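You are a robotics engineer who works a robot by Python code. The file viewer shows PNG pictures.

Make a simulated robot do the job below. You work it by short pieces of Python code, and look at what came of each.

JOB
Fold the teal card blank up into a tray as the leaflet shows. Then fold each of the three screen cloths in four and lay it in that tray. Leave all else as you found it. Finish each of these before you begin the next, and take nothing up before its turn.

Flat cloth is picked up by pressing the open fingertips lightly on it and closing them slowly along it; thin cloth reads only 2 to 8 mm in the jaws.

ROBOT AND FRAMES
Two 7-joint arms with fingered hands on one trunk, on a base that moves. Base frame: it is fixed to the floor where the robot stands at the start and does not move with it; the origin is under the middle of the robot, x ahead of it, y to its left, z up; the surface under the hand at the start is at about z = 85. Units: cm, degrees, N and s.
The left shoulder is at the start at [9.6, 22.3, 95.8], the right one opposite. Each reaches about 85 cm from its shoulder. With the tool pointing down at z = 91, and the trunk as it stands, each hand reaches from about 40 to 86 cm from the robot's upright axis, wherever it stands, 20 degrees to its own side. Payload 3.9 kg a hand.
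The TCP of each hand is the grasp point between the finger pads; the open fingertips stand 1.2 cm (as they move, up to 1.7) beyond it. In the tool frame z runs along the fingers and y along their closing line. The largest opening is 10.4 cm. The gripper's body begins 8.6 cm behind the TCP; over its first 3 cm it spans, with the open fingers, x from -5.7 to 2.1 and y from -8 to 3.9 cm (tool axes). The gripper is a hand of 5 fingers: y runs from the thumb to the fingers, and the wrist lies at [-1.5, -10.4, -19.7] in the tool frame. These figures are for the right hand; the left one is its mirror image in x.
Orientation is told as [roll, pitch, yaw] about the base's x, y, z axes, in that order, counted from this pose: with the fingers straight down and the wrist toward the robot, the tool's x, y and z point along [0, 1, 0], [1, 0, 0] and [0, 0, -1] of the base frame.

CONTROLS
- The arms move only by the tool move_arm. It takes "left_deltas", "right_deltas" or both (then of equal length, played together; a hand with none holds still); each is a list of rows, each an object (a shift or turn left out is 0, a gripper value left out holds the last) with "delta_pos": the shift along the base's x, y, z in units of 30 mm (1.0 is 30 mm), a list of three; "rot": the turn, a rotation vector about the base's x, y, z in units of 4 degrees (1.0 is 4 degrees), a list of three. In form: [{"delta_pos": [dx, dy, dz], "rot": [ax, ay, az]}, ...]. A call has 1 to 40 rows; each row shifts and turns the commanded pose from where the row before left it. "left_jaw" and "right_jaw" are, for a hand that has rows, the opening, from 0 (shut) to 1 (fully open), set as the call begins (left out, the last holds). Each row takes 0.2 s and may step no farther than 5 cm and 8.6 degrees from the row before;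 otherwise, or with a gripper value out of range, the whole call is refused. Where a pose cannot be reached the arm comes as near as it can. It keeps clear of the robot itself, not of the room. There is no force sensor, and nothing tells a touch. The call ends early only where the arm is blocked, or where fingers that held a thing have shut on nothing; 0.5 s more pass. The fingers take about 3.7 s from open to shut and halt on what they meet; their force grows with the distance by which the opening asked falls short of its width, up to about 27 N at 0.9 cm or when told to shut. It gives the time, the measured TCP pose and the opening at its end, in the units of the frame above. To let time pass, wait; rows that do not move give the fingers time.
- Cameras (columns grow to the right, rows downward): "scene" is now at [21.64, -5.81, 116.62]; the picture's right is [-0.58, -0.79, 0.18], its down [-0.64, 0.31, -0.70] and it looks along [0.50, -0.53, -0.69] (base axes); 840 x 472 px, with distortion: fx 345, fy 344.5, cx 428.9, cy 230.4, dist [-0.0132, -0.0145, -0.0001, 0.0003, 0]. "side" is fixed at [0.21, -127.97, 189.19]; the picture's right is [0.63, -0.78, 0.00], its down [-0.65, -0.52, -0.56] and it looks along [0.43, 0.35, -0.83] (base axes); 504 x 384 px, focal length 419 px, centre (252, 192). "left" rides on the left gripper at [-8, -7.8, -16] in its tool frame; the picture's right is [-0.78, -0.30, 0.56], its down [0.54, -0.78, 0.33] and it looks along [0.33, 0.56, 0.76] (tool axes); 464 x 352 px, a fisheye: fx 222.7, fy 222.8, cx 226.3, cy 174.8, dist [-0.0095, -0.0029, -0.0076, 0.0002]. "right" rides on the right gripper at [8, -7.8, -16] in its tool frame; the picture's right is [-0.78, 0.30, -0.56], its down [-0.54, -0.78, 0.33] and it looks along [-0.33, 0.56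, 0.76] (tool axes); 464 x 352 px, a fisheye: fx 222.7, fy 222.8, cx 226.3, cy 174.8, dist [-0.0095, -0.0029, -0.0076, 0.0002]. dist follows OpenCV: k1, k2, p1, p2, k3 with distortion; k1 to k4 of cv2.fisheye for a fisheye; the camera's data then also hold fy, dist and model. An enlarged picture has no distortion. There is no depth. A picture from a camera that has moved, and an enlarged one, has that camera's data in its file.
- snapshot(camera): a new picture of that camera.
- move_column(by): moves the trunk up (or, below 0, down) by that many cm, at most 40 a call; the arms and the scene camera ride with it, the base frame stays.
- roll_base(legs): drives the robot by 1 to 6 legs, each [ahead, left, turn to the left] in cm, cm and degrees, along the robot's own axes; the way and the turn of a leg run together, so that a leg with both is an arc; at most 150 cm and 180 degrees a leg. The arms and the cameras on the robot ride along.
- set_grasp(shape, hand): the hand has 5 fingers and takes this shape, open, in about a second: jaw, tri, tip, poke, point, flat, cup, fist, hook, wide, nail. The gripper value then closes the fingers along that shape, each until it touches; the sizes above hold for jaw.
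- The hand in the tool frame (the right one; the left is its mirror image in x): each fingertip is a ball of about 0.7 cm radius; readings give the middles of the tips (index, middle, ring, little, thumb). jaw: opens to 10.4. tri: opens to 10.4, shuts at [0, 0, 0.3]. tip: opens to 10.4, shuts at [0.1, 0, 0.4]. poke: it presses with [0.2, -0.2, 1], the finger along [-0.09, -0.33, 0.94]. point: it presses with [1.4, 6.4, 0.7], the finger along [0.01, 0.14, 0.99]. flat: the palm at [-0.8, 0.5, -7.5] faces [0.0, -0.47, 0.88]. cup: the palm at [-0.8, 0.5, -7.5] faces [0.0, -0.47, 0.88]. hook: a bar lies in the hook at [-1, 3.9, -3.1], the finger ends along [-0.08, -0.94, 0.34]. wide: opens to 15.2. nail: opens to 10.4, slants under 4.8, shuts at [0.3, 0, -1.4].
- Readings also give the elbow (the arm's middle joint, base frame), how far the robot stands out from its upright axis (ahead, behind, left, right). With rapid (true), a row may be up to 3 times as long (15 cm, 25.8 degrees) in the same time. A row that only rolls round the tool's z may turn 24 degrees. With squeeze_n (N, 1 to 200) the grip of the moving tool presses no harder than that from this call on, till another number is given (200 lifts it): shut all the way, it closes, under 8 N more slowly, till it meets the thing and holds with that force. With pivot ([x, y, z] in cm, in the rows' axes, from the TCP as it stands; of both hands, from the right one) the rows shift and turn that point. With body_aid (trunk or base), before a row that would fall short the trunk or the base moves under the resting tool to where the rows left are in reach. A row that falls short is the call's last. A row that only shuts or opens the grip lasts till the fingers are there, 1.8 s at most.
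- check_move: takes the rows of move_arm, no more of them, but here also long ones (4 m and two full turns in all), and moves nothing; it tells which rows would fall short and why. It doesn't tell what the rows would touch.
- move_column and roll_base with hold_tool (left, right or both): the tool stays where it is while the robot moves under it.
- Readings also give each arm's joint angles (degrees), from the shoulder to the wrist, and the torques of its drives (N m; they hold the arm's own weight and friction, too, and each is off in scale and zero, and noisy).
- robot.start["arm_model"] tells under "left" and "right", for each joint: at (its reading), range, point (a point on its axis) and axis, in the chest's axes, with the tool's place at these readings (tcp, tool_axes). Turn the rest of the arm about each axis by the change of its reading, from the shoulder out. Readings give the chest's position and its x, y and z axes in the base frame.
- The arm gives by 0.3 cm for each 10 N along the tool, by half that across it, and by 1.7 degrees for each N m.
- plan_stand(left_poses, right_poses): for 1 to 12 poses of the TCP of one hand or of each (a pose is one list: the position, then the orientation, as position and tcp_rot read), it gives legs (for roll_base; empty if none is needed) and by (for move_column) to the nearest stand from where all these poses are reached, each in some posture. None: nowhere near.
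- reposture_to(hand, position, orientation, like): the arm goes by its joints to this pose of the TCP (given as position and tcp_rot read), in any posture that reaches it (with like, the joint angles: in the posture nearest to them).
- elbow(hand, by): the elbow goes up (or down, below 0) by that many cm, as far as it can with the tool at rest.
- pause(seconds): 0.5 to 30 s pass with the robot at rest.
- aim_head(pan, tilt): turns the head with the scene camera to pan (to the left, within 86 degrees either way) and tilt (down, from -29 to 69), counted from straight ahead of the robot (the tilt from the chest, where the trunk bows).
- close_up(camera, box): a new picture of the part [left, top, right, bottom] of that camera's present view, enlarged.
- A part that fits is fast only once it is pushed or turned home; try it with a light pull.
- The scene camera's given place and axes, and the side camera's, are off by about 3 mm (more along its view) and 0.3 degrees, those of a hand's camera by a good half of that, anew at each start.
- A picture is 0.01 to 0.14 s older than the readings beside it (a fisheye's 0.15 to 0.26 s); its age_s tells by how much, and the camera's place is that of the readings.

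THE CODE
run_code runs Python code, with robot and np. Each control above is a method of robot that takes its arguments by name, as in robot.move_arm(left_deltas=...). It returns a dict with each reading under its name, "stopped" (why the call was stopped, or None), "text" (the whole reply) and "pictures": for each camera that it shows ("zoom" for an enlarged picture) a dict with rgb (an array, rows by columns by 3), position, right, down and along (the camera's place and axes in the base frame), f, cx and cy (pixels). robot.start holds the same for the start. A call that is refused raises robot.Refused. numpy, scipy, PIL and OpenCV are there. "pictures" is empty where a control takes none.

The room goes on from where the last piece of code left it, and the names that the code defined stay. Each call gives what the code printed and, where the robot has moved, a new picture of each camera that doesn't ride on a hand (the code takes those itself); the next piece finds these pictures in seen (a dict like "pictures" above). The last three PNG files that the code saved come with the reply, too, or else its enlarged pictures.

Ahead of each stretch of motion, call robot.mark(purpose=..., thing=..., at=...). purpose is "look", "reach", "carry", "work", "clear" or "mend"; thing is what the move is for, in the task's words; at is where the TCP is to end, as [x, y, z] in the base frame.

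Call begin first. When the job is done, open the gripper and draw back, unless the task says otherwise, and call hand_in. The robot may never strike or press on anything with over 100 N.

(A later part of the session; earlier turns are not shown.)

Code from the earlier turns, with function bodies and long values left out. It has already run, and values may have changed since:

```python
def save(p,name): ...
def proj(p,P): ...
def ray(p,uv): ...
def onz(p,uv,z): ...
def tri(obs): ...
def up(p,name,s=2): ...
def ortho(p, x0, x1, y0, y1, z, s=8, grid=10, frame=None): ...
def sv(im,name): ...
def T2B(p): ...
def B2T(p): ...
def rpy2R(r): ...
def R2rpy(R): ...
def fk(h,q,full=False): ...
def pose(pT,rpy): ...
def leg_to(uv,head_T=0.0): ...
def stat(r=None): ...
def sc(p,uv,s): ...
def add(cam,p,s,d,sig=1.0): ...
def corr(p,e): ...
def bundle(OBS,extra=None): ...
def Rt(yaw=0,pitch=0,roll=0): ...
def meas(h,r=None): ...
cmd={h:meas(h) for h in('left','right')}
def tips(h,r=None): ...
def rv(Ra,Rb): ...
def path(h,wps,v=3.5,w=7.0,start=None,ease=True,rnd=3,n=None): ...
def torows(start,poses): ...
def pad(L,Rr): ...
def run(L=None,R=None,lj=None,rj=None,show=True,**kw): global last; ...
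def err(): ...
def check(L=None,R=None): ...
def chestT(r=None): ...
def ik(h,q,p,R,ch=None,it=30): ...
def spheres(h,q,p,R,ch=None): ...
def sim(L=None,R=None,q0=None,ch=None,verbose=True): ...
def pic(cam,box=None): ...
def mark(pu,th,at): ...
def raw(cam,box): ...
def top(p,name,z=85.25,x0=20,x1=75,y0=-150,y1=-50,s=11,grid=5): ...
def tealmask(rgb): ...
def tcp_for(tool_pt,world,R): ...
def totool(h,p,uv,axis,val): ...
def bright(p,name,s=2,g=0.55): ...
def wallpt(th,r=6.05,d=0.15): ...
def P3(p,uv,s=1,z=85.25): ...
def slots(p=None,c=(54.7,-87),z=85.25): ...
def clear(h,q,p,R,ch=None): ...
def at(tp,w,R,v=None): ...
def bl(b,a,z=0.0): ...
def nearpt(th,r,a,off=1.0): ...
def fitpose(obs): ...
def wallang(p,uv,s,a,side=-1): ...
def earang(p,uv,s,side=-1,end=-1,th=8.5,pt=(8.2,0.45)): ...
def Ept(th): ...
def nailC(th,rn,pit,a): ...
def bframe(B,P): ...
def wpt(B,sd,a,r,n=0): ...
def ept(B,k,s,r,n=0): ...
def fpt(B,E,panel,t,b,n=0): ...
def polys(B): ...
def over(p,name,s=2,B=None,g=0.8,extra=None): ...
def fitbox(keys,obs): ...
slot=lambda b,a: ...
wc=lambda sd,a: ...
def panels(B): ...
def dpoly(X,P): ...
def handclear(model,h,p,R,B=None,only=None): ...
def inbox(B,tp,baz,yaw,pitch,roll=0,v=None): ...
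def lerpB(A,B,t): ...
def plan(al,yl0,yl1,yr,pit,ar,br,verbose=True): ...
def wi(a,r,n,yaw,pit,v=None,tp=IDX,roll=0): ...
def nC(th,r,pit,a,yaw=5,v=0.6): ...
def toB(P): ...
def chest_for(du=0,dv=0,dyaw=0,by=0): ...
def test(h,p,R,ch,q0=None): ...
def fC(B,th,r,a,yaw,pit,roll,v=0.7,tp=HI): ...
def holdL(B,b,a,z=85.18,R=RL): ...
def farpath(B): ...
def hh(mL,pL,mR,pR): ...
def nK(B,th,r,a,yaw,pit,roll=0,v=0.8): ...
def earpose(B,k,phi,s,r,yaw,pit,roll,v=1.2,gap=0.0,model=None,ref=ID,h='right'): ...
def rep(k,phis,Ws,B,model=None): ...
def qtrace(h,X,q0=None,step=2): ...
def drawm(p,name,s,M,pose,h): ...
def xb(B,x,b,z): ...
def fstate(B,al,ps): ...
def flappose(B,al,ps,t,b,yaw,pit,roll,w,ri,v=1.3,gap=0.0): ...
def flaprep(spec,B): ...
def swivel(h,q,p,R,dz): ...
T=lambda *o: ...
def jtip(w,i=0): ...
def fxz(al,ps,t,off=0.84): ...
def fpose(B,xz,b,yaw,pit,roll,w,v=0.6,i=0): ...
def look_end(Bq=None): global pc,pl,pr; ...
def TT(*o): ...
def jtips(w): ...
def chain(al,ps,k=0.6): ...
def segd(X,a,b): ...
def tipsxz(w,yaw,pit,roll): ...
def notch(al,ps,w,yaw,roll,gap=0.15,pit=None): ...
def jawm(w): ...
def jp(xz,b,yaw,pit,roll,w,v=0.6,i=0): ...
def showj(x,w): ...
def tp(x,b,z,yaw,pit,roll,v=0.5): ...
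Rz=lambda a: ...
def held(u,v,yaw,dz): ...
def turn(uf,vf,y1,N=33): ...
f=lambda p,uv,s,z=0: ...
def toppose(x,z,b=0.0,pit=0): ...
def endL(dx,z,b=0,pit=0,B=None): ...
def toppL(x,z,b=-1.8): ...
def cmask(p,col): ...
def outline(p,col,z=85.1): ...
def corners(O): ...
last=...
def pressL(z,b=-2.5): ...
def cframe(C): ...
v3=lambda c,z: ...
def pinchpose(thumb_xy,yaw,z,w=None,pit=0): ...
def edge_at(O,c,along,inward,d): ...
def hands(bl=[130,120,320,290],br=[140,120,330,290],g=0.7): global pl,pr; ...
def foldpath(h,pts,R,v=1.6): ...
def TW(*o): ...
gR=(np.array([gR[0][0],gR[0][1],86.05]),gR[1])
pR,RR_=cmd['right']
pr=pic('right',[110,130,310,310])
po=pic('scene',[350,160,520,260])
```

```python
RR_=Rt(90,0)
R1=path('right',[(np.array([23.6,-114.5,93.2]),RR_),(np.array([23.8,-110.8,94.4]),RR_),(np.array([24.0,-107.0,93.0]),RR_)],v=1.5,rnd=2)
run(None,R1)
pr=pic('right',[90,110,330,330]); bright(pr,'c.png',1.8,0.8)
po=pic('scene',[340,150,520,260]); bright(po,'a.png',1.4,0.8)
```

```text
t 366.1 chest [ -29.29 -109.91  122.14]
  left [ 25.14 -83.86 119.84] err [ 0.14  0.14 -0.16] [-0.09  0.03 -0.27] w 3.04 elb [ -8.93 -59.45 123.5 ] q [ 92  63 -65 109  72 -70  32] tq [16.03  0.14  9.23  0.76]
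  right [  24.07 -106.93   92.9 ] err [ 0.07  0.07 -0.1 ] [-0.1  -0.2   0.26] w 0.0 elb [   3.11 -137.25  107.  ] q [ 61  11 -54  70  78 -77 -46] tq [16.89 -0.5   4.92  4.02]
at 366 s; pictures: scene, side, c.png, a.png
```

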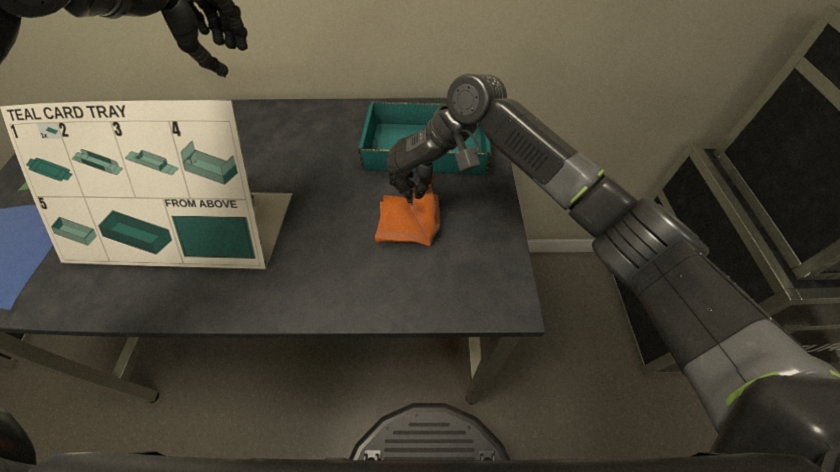

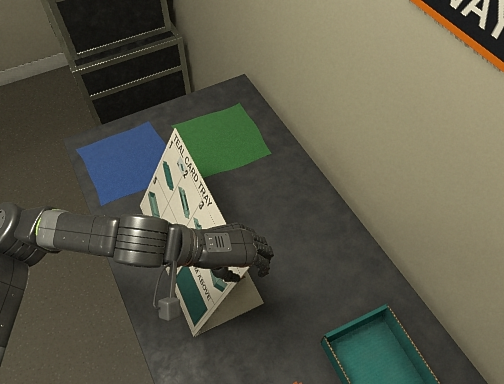

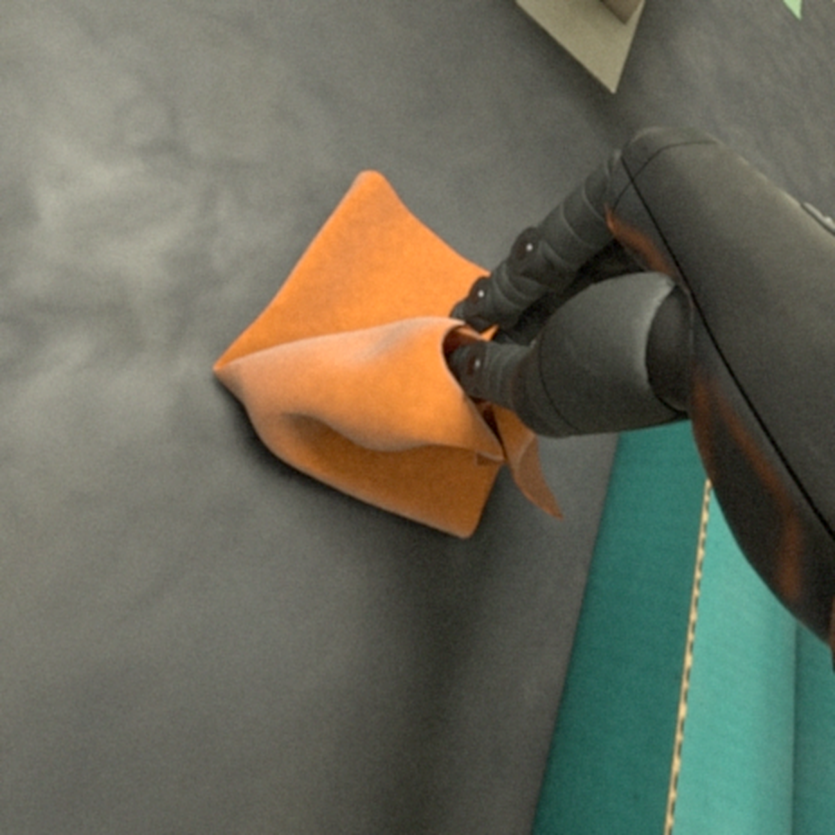

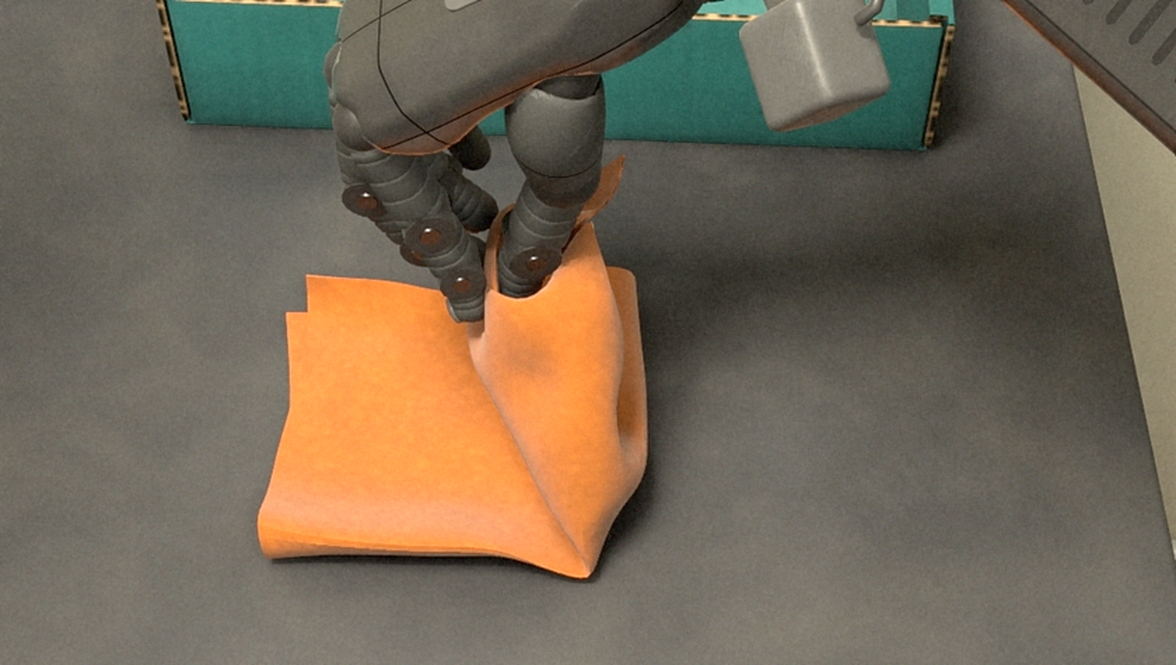

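```python
R1=path('right',[(np.array([24.2,-103.8,90.4]),RR_),(np.array([24.3,-101.6,88.0]),RR_)],v=1.3,rnd=2)
run(None,R1)
pr=pic('right',[90,110,330,330]); bright(pr,'c.png',1.8,0.8)
po=pic('scene',[340,160,500,260]); bright(po,'a.png',1.4,0.8)
top(po,'b.png',86,12,36,-120,-94,32)
```

```text
t 368.0 chest [ -29.29 -109.87  122.14]
  left [ 25.14 -83.85 119.84] err [ 0.14  0.15 -0.16] [-0.09  0.03 -0.27] w 3.04 elb [ -8.93 -59.45 123.5 ] q [ 92  63 -65 109  72 -70  32] tq [16.18  0.55  9.36  0.38]
  right [  24.41 -101.51   87.92] err [ 0.11  0.09 -0.08] [-0.1  -0.2   0.26] w 0.0 elb [   2.98 -132.09  106.  ] q [ 59   2 -57  58  74 -71 -50] tq [17.26 -1.75  4.24  4.47]
at 368 s; pictures: scene, side, c.png, a.png, b.png
```

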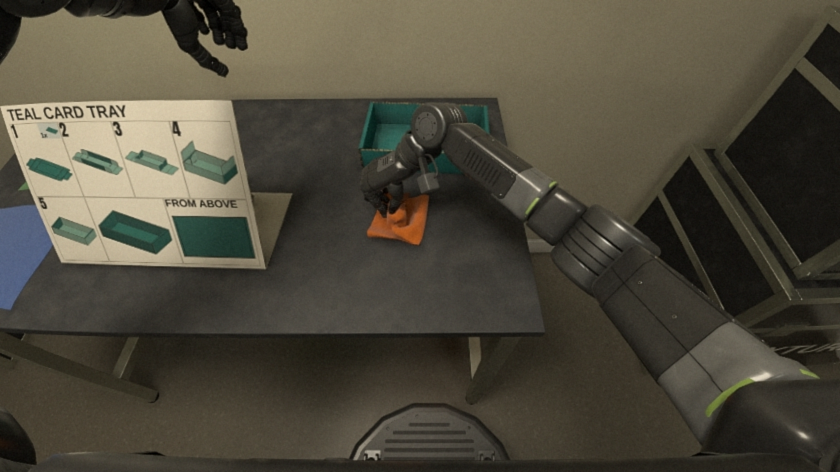

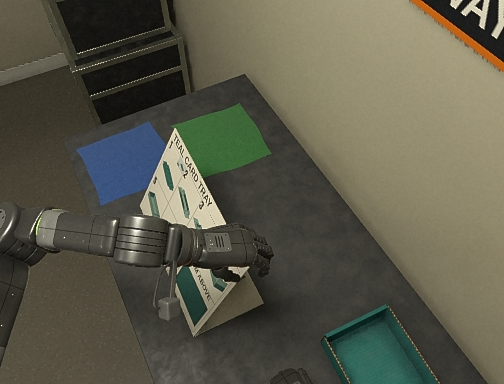

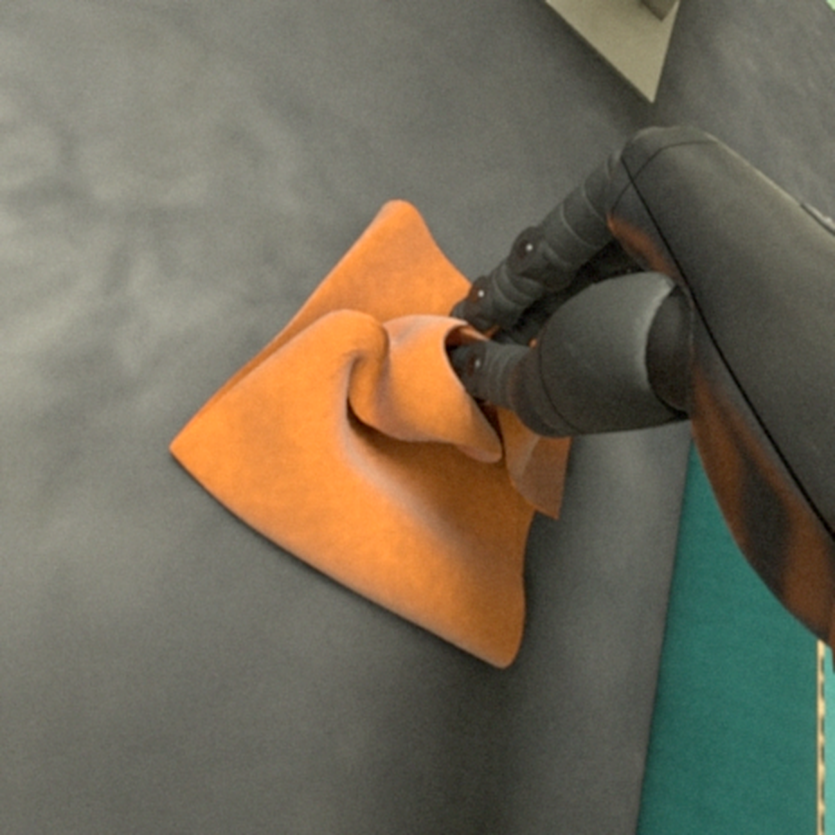

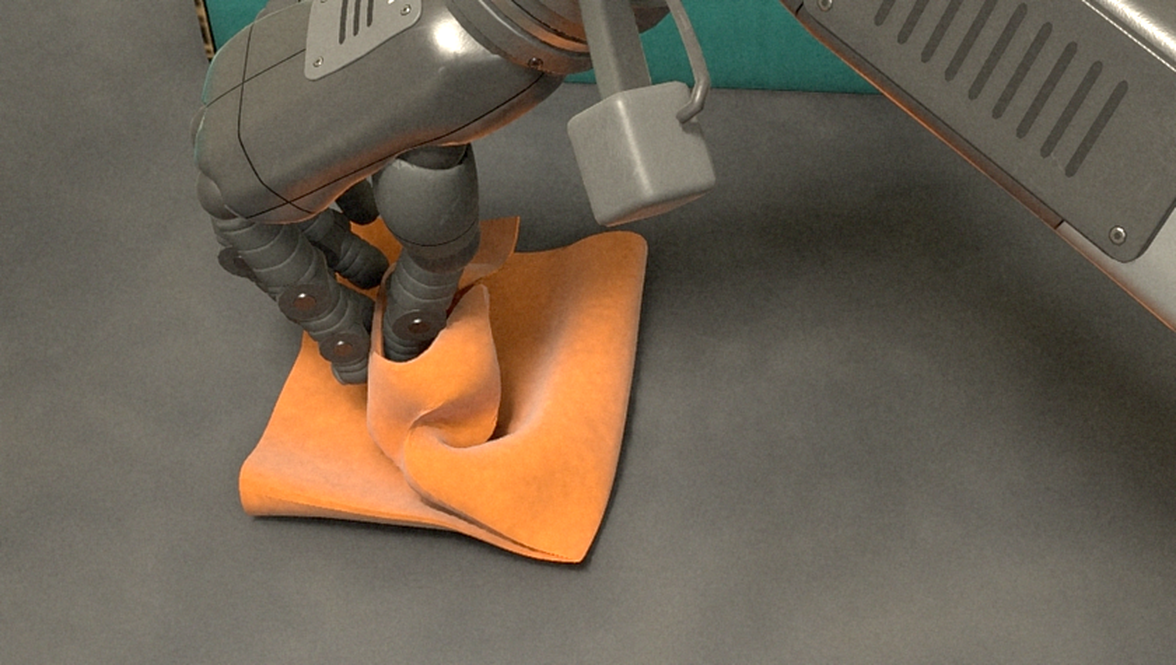

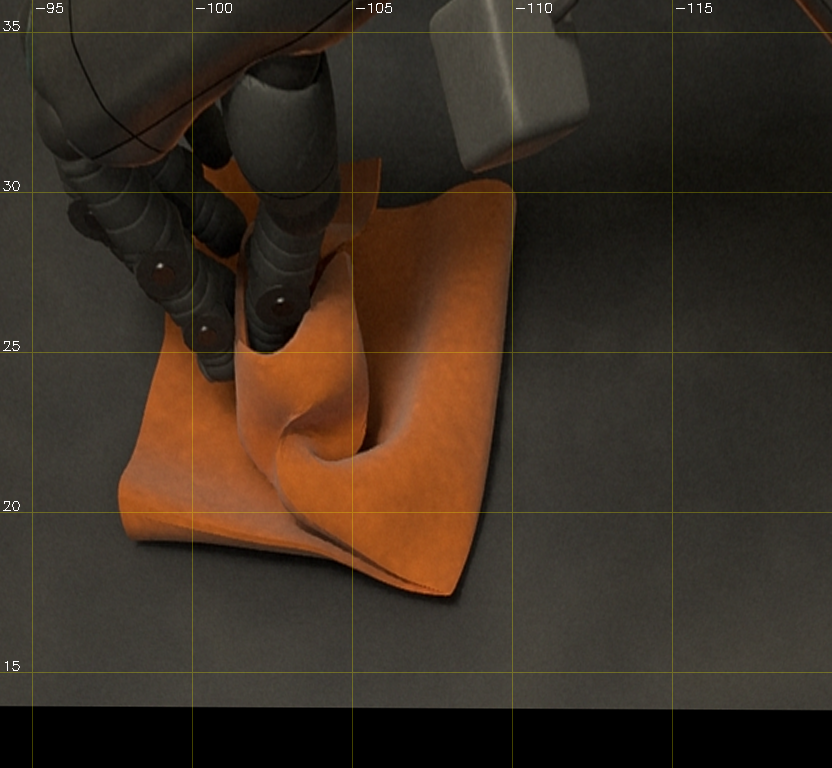

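```python
pR,RR_=cmd['right']
mark('clear','orange screen cloth',pR+[0,1.5,7])
R1=[cmd['right']]+path('right',[(pR+[0,1.0,0.3],RR_,0.35),(pR+[0,1.6,7],RR_,1.6)],rnd=2)
run(None,R1,rj=0.3)
pr=pic('right',[90,110,330,330]); bright(pr,'c.png',1.8,0.8)
po=pic('scene',[340,160,500,260]); bright(po,'a.png',1.4,0.8)
top(po,'b.png',86,12,36,-118,-92,32)
```

```text
t 371.2 chest [ -29.3  -109.86  122.28]
  left [ 25.14 -83.83 119.83] err [ 0.14  0.17 -0.17] [-0.09  0.03 -0.27] w 3.04 elb [ -8.97 -59.36 123.5 ] q [ 92  63 -65 109  72 -70  32] tq [16.17  0.22  9.02  0.62]
  right [ 24.39 -99.83  94.94] err [ 0.09  0.17 -0.06] [-0.1  -0.2   0.16] w 3.26 elb [   4.54 -131.42  109.3 ] q [ 65   1 -57  61  76 -75 -43] tq [17.95 -2.26  4.73  3.8 ]
at 372 s; pictures: scene, side, c.png, a.png, b.png
```

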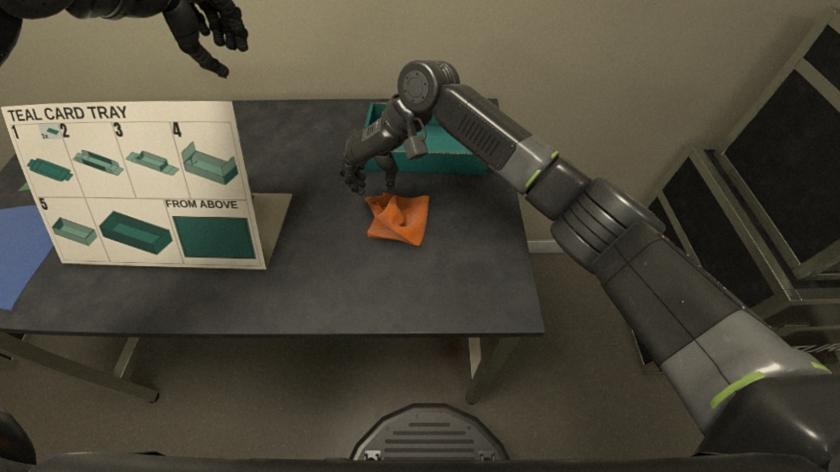

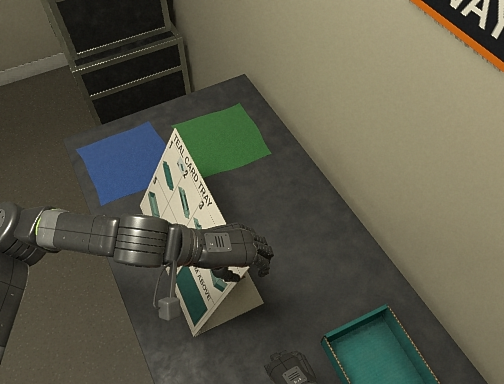

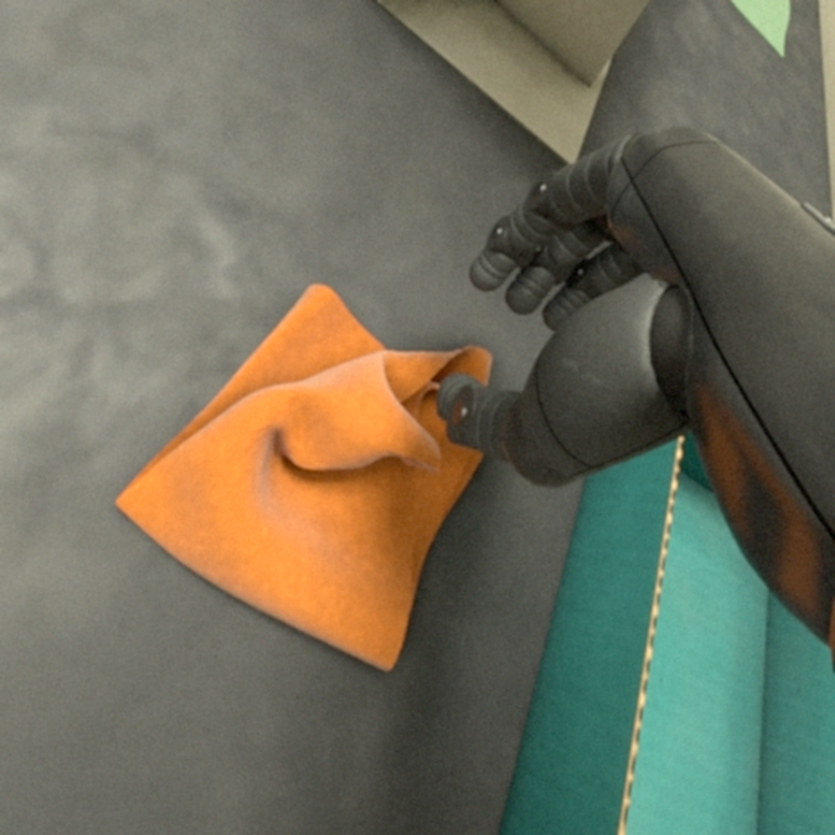

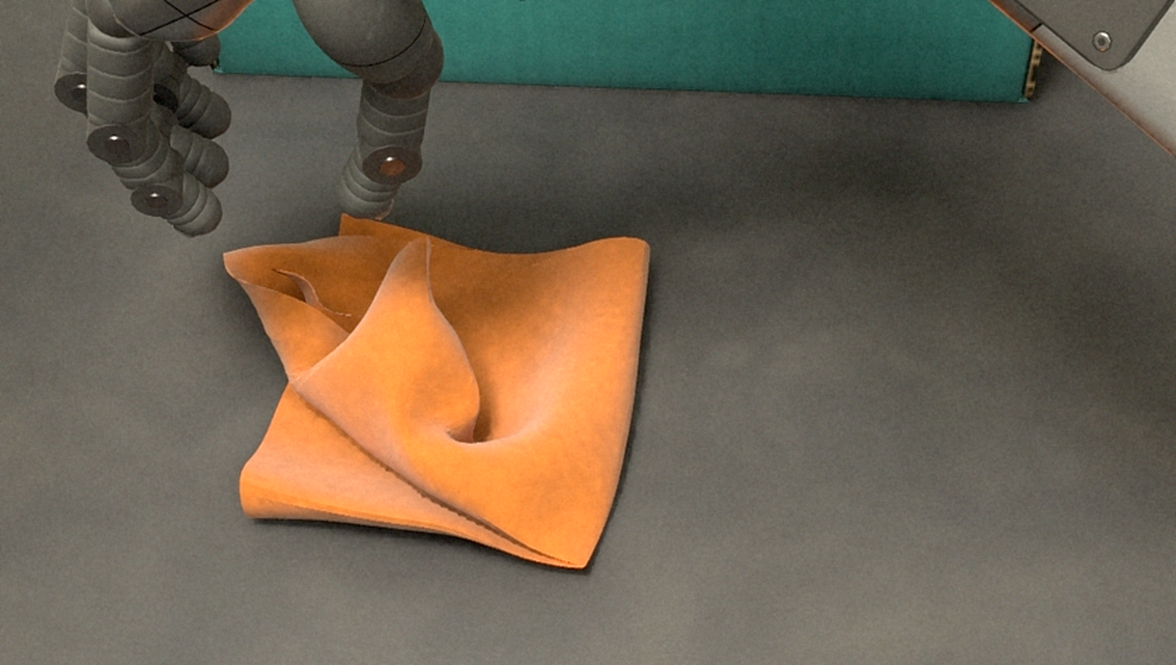

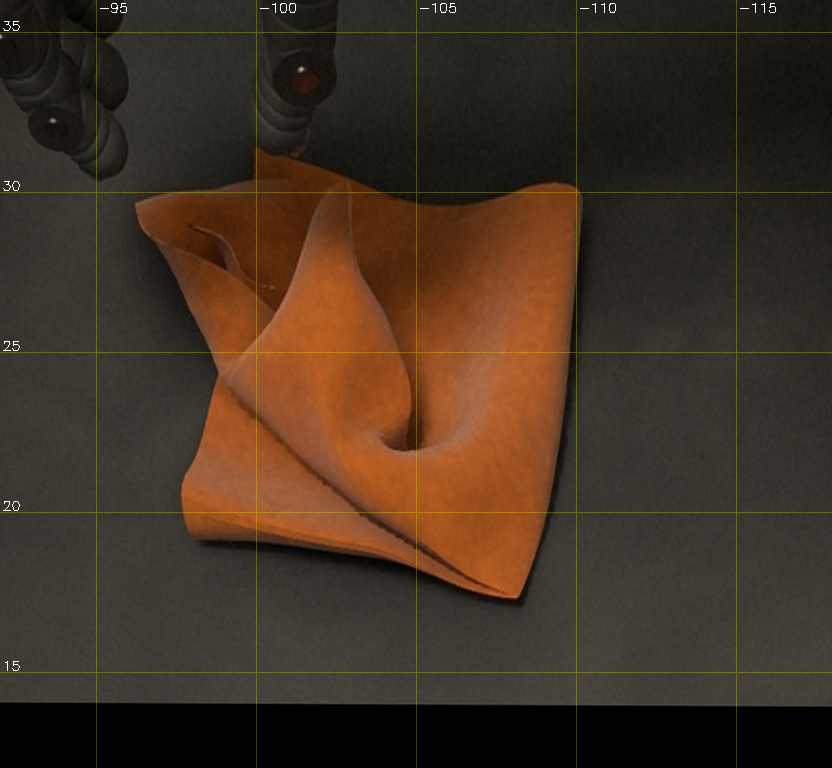

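```python
print('ear tip',TW((po,(428,238),1.4),(pr,(438,470),1.8)))
print('edge mid',TW((po,(297,385),1.4),(pr,(385,352),1.8)))
print('far corner',TW((po,(222,255),1.4),(pr,(487,349),1.8)))
print('knee',TW((po,(450,432),1.4),(pr,(277,430),1.8)))
print('near kink',TW((po,(584,568),1.4),(pr,(117,503),1.8)))
print('far fold',TW((po,(645,241),1.4),(pr,(390,669),1.8)))
print('near left',TW((po,(241,485),1.4),(pr,(318,285),1.8)))
pz=pic('scene',[358,185,440,252]); bright(pz,'a.png',1.5,0.7)
pl=pic('left'); bright(pl,'b.png',2,0.8)
```

```text
ear tip (array([  27.08, -103.41,   89.6 ]), array([0.07, 0.07]))
edge mid (array([ 24.01, -99.15,  86.23]), array([0., 0.]))
far corner (array([ 29.01, -96.39,  86.57]), array([0.08, 0.08]))
knee (array([  20.88, -104.29,   87.93]), array([0.1, 0.1]))
near kink (array([  17.55, -108.25,   85.61]), array([0.08, 0.08]))
far fold (array([  29.24, -110.1 ,   87.03]), array([0.07, 0.07]))
near left (array([ 19.66, -98.04,  86.88]), array([0.14, 0.14]))
at 372 s; pictures: a.png, b.png
```

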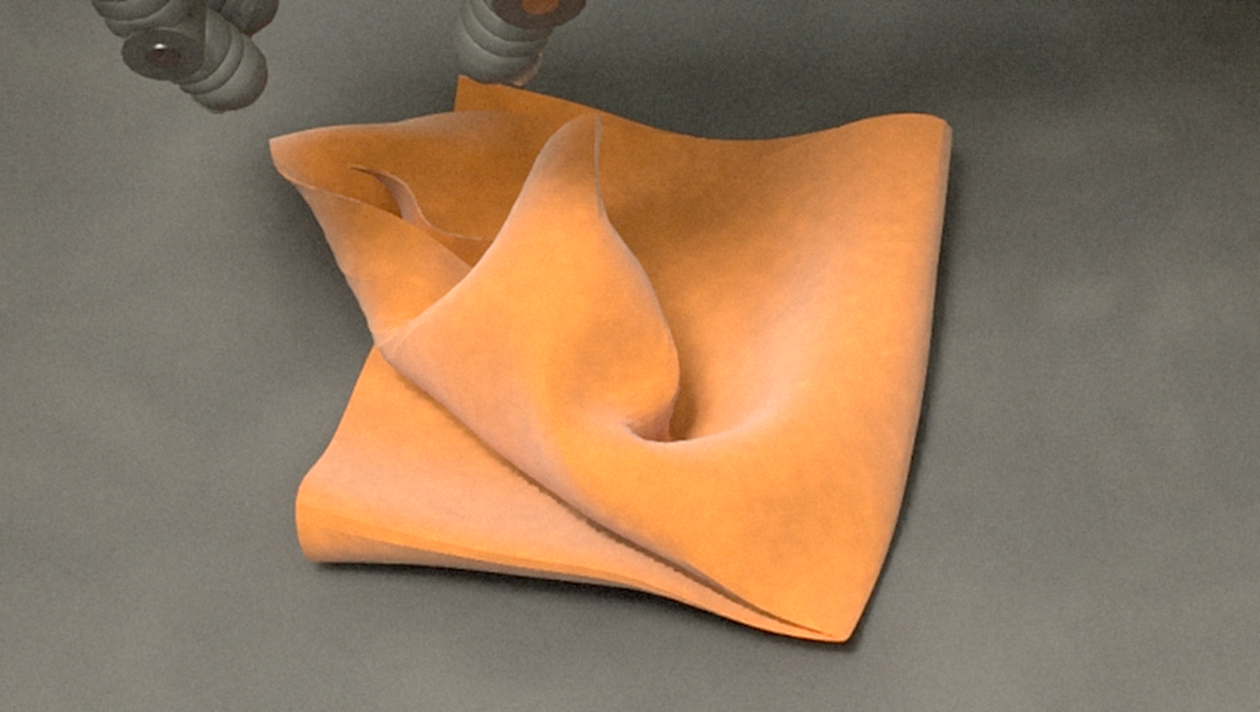

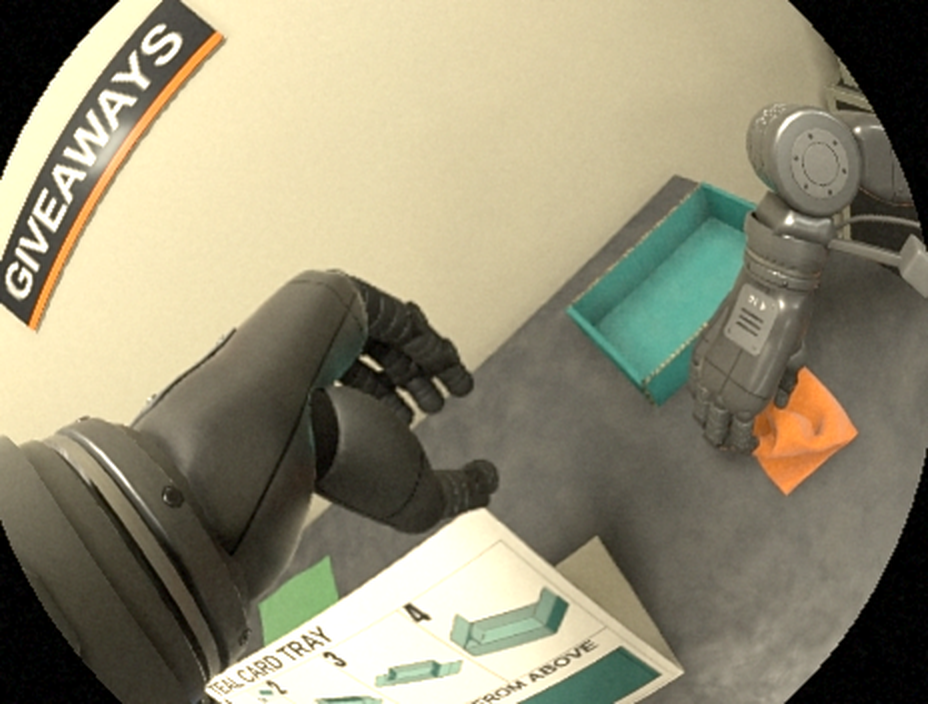

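```python
mark('mend','orange screen cloth (curled corner)',[18.8,-98.4,87.6])
RR_=Rt(90,0)
R1=path('right',[(np.array([28.8,-104.4,94.2]),RR_,2.0),(np.array([29.8,-105.3,91.5]),RR_,1.5),(np.array([29.6,-105.0,88.3]),RR_,1.2),(np.array([26,-102.9,88.2]),RR_,1.0),(np.array([22.9,-101.0,88.7]),RR_,1.0),(np.array([20.5,-99.6,88.6]),RR_,0.9),(np.array([19.0,-98.7,87.9]),RR_,0.8)],rnd=2)
print(len(R1)); run(None,R1,rj=0.05,squeeze_n=200)
pr=pic('right',[110,110,350,330]); bright(pr,'c.png',1.8,0.8)
po=pic('scene',[340,170,480,260]); bright(po,'a.png',1.4,0.8)
```

```text
23
t 376.6 chest [ -29.32 -109.86  122.24]
  left [ 25.14 -83.84 119.83] err [ 0.14  0.16 -0.17] [-0.09  0.03 -0.27] w 3.04 elb [ -8.93 -59.45 123.5 ] q [ 92  63 -65 109  72 -70  32] tq [15.52 -0.1   9.31  0.44]
  right [ 19.02 -98.58  87.85] err [ 0.02  0.12 -0.05] [-0.1  -0.2   0.16] w 0.44 elb [   1.77 -132.82  104.1 ] q [ 55   4 -61  72  70 -69 -38] tq [15.58 -2.24  4.65  4.48]
at 377 s; pictures: scene, side, c.png, a.png
```

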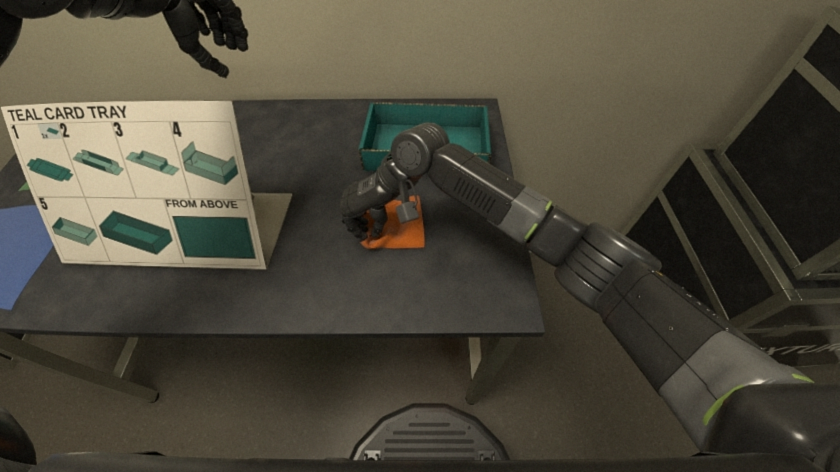

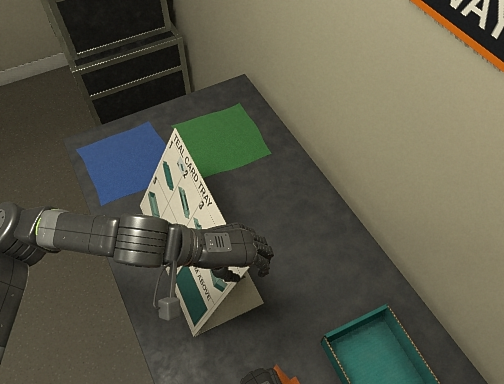

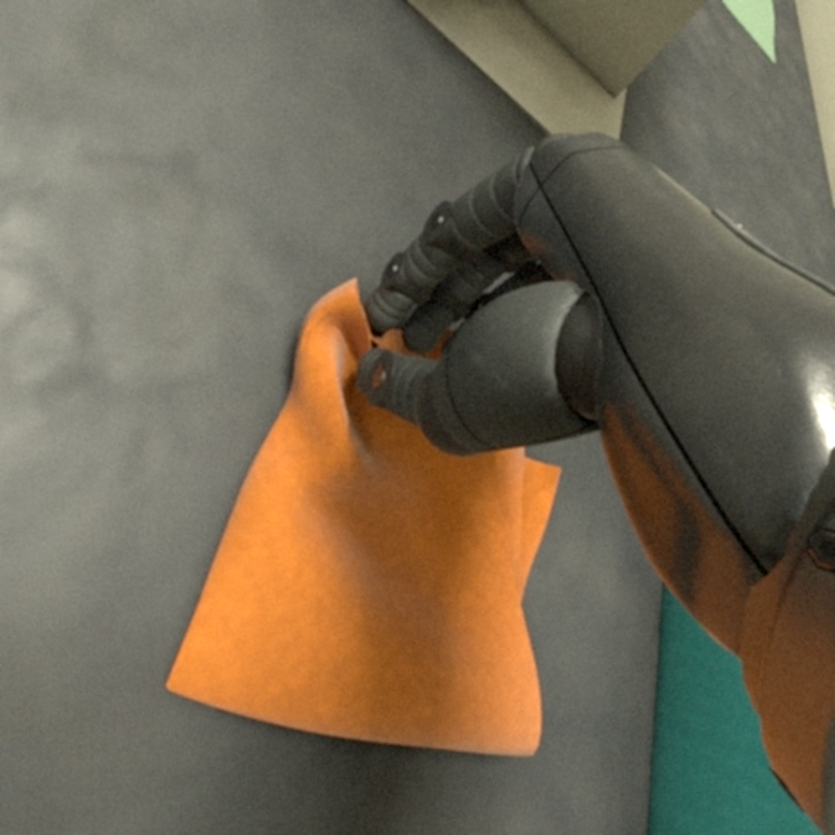

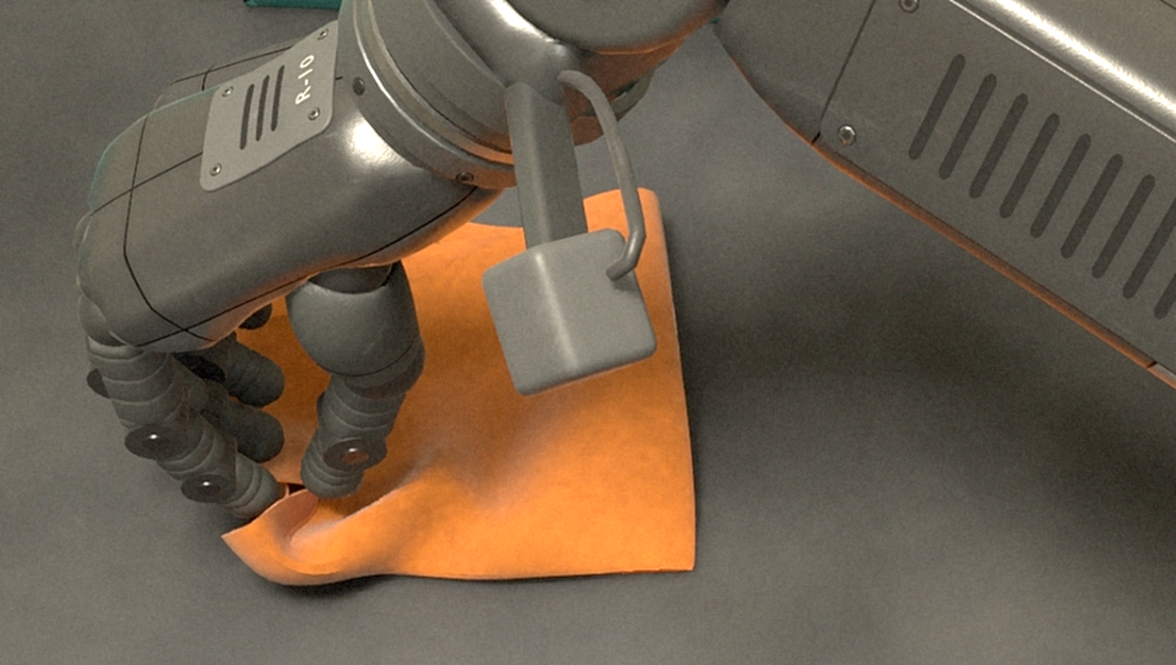

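```python
mark('reach','orange screen cloth (folded edge)',[23,-108,87])
R1=path('right',[(np.array([18.6,-98.4,89.5]),RR_,1.2),(np.array([19.5,-100,93.5]),RR_,2.0),(np.array([23,-110,94.5]),RR_,2.5)],rnd=2)
run(None,R1,rj=0.3)
pr=pic('right',[90,80,330,300]); bright(pr,'c.png',1.8,0.8)
po=pic('scene',[345,180,455,260]); bright(po,'a.png',1.4,0.8)
top(po,'b.png',86,12,36,-116,-90,32)
```

```text
t 378.9 chest [ -29.31 -109.97  122.24]
  left [ 25.14 -83.86 119.84] err [ 0.14  0.14 -0.16] [-0.09  0.03 -0.27] w 3.04 elb [ -9.06 -59.39 123.5 ] q [ 92  63 -65 109  72 -70  32] tq [14.77  0.55  9.33  0.47]
  right [  23.1  -109.92   94.47] err [ 0.1   0.08 -0.03] [ 0.   -0.2   0.26] w 2.99 elb [   2.41 -139.94  106.9 ] q [ 60  16 -52  76  79 -80 -44] tq [17.33 -0.25  5.14  3.41]
at 379 s; pictures: scene, side, c.png, a.png, b.png
```

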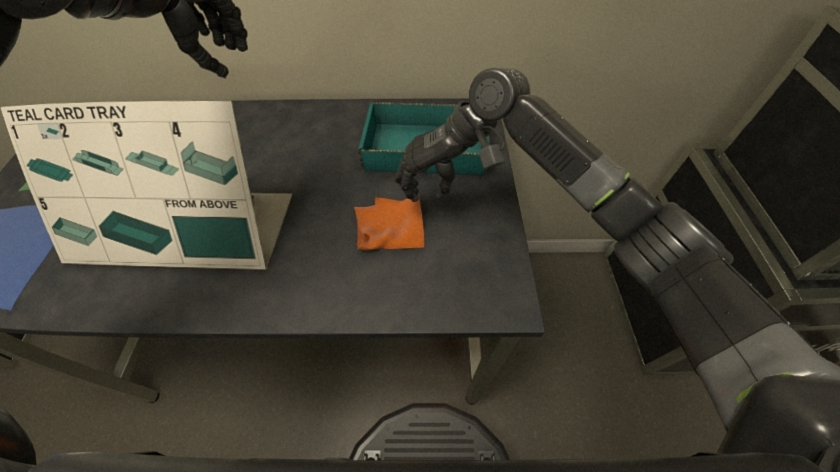

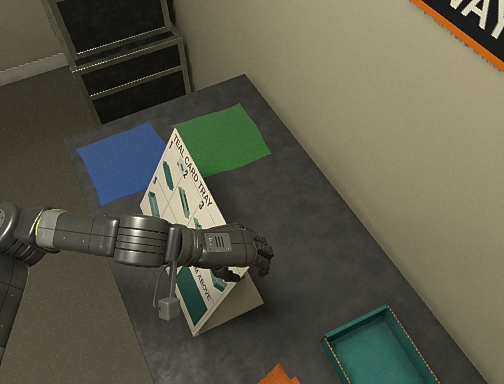

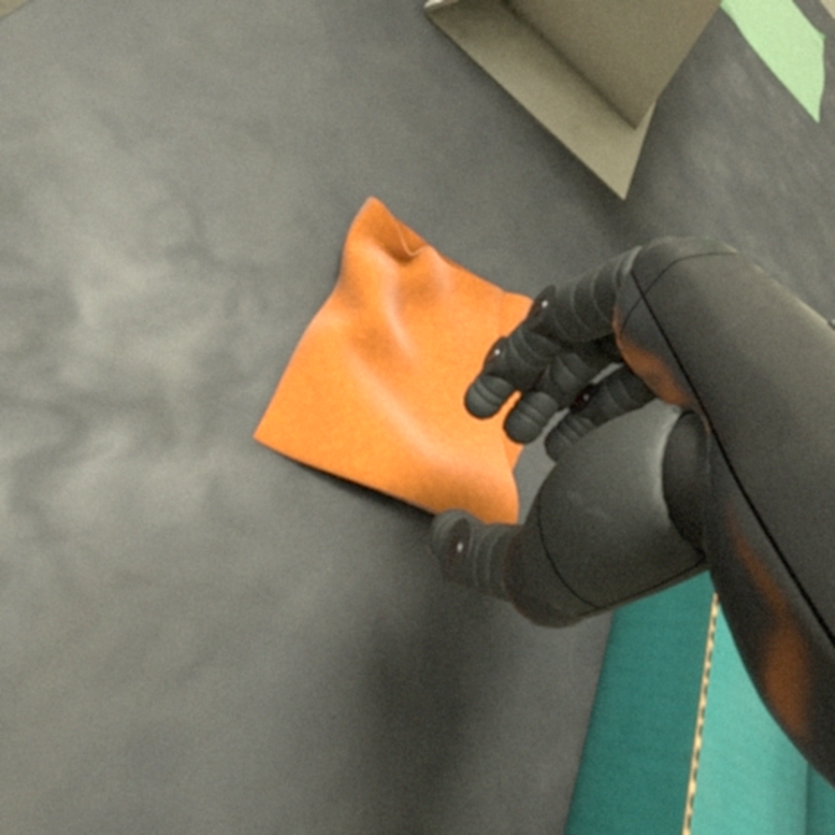

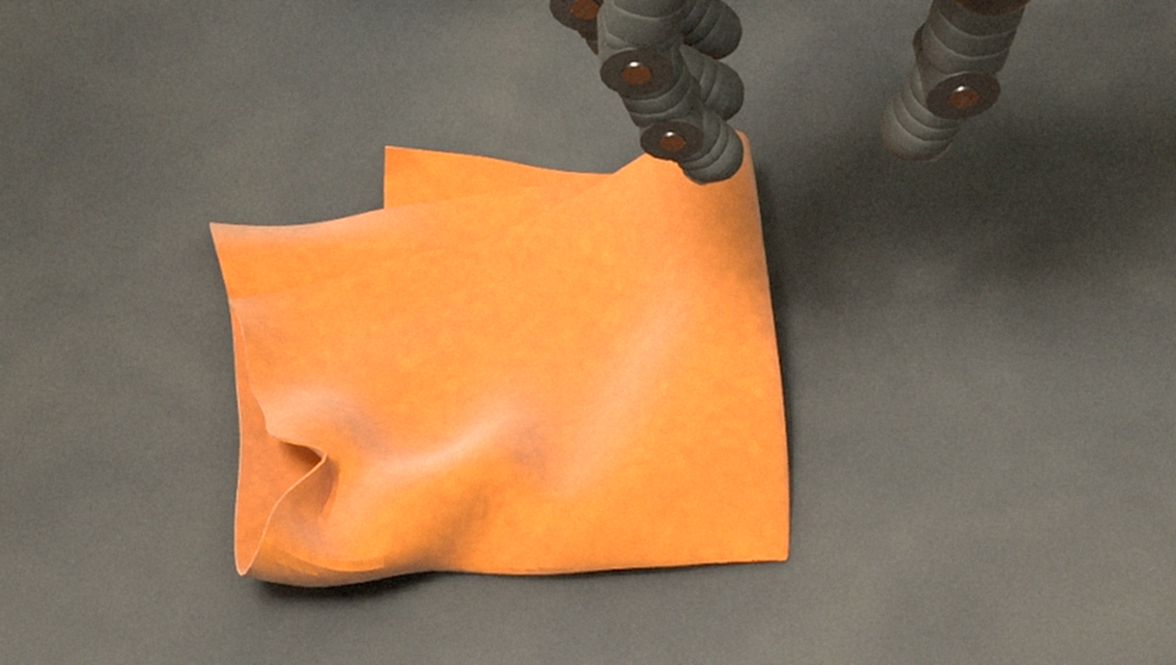

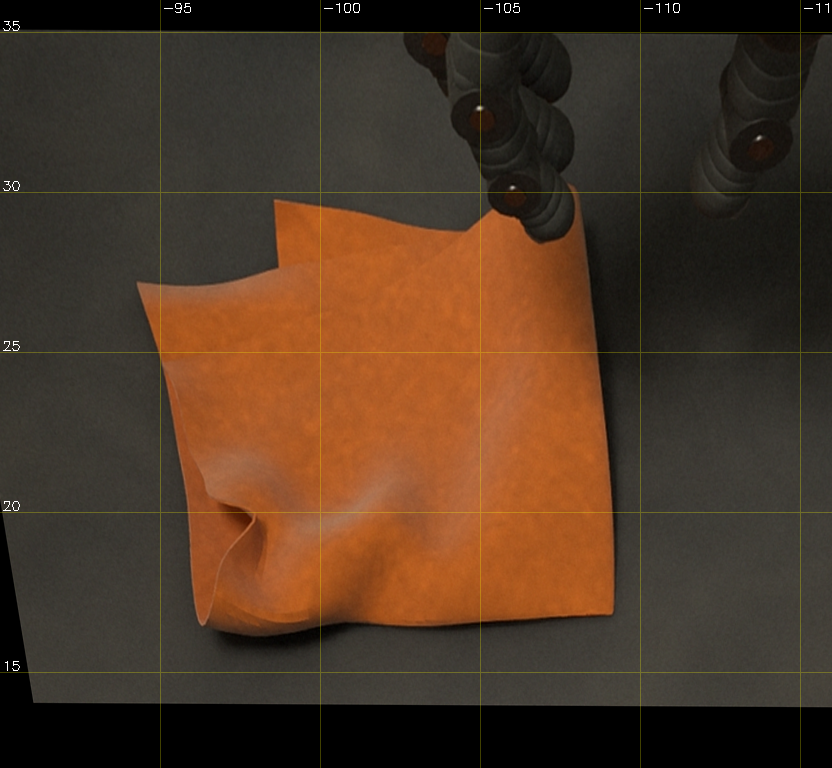

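```python
FM=np.array([-0.25,2.25,0.42])
def fing(u,v,z,yaw=90,pit=-10): return at(FM,np.array([u,v,z]),Rt(yaw,pit))
mark('mend','orange screen cloth (even out the second fold)',fing(24,-105,85.8)[0])
R1=path('right',[fing(22.6,-102,90)+(2.2,),fing(22.5,-101.2,86.9)+(1.2,),fing(22.5,-101.2,85.82)+(0.45,)],rnd=2)
R1+=path('right',[fing(23.8,-105.0,85.82,yaw=85)+(0.6,)],start=R1[-1],rnd=2)
run(None,R1)
pr=pic('right',[90,80,330,300]); bright(pr,'c.png',1.8,0.8)
po=pic('scene',[345,175,465,260]); bright(po,'a.png',1.4,0.8)
top(po,'b.png',86,12,36,-118,-92,32)
```

```text
t 382.9 chest [ -29.33 -109.89  122.15]
  left [ 25.13 -83.85 119.84] err [ 0.13  0.15 -0.16] [-0.09  0.03 -0.27] w 3.04 elb [ -8.93 -59.45 123.5 ] q [ 92  63 -65 109  72 -70  32] tq [16.13  0.83  9.21  0.9 ]
  right [  23.51 -106.97   86.72] err [0.14 0.14 0.1 ] [ 0.19 -0.12  0.18] w 2.94 elb [   2.81 -135.53  106.  ] q [ 59   8 -61  66  69 -75 -39] tq [15.64 -0.38  4.07  3.15]
at 383 s; pictures: scene, side, c.png, a.png, b.png
```

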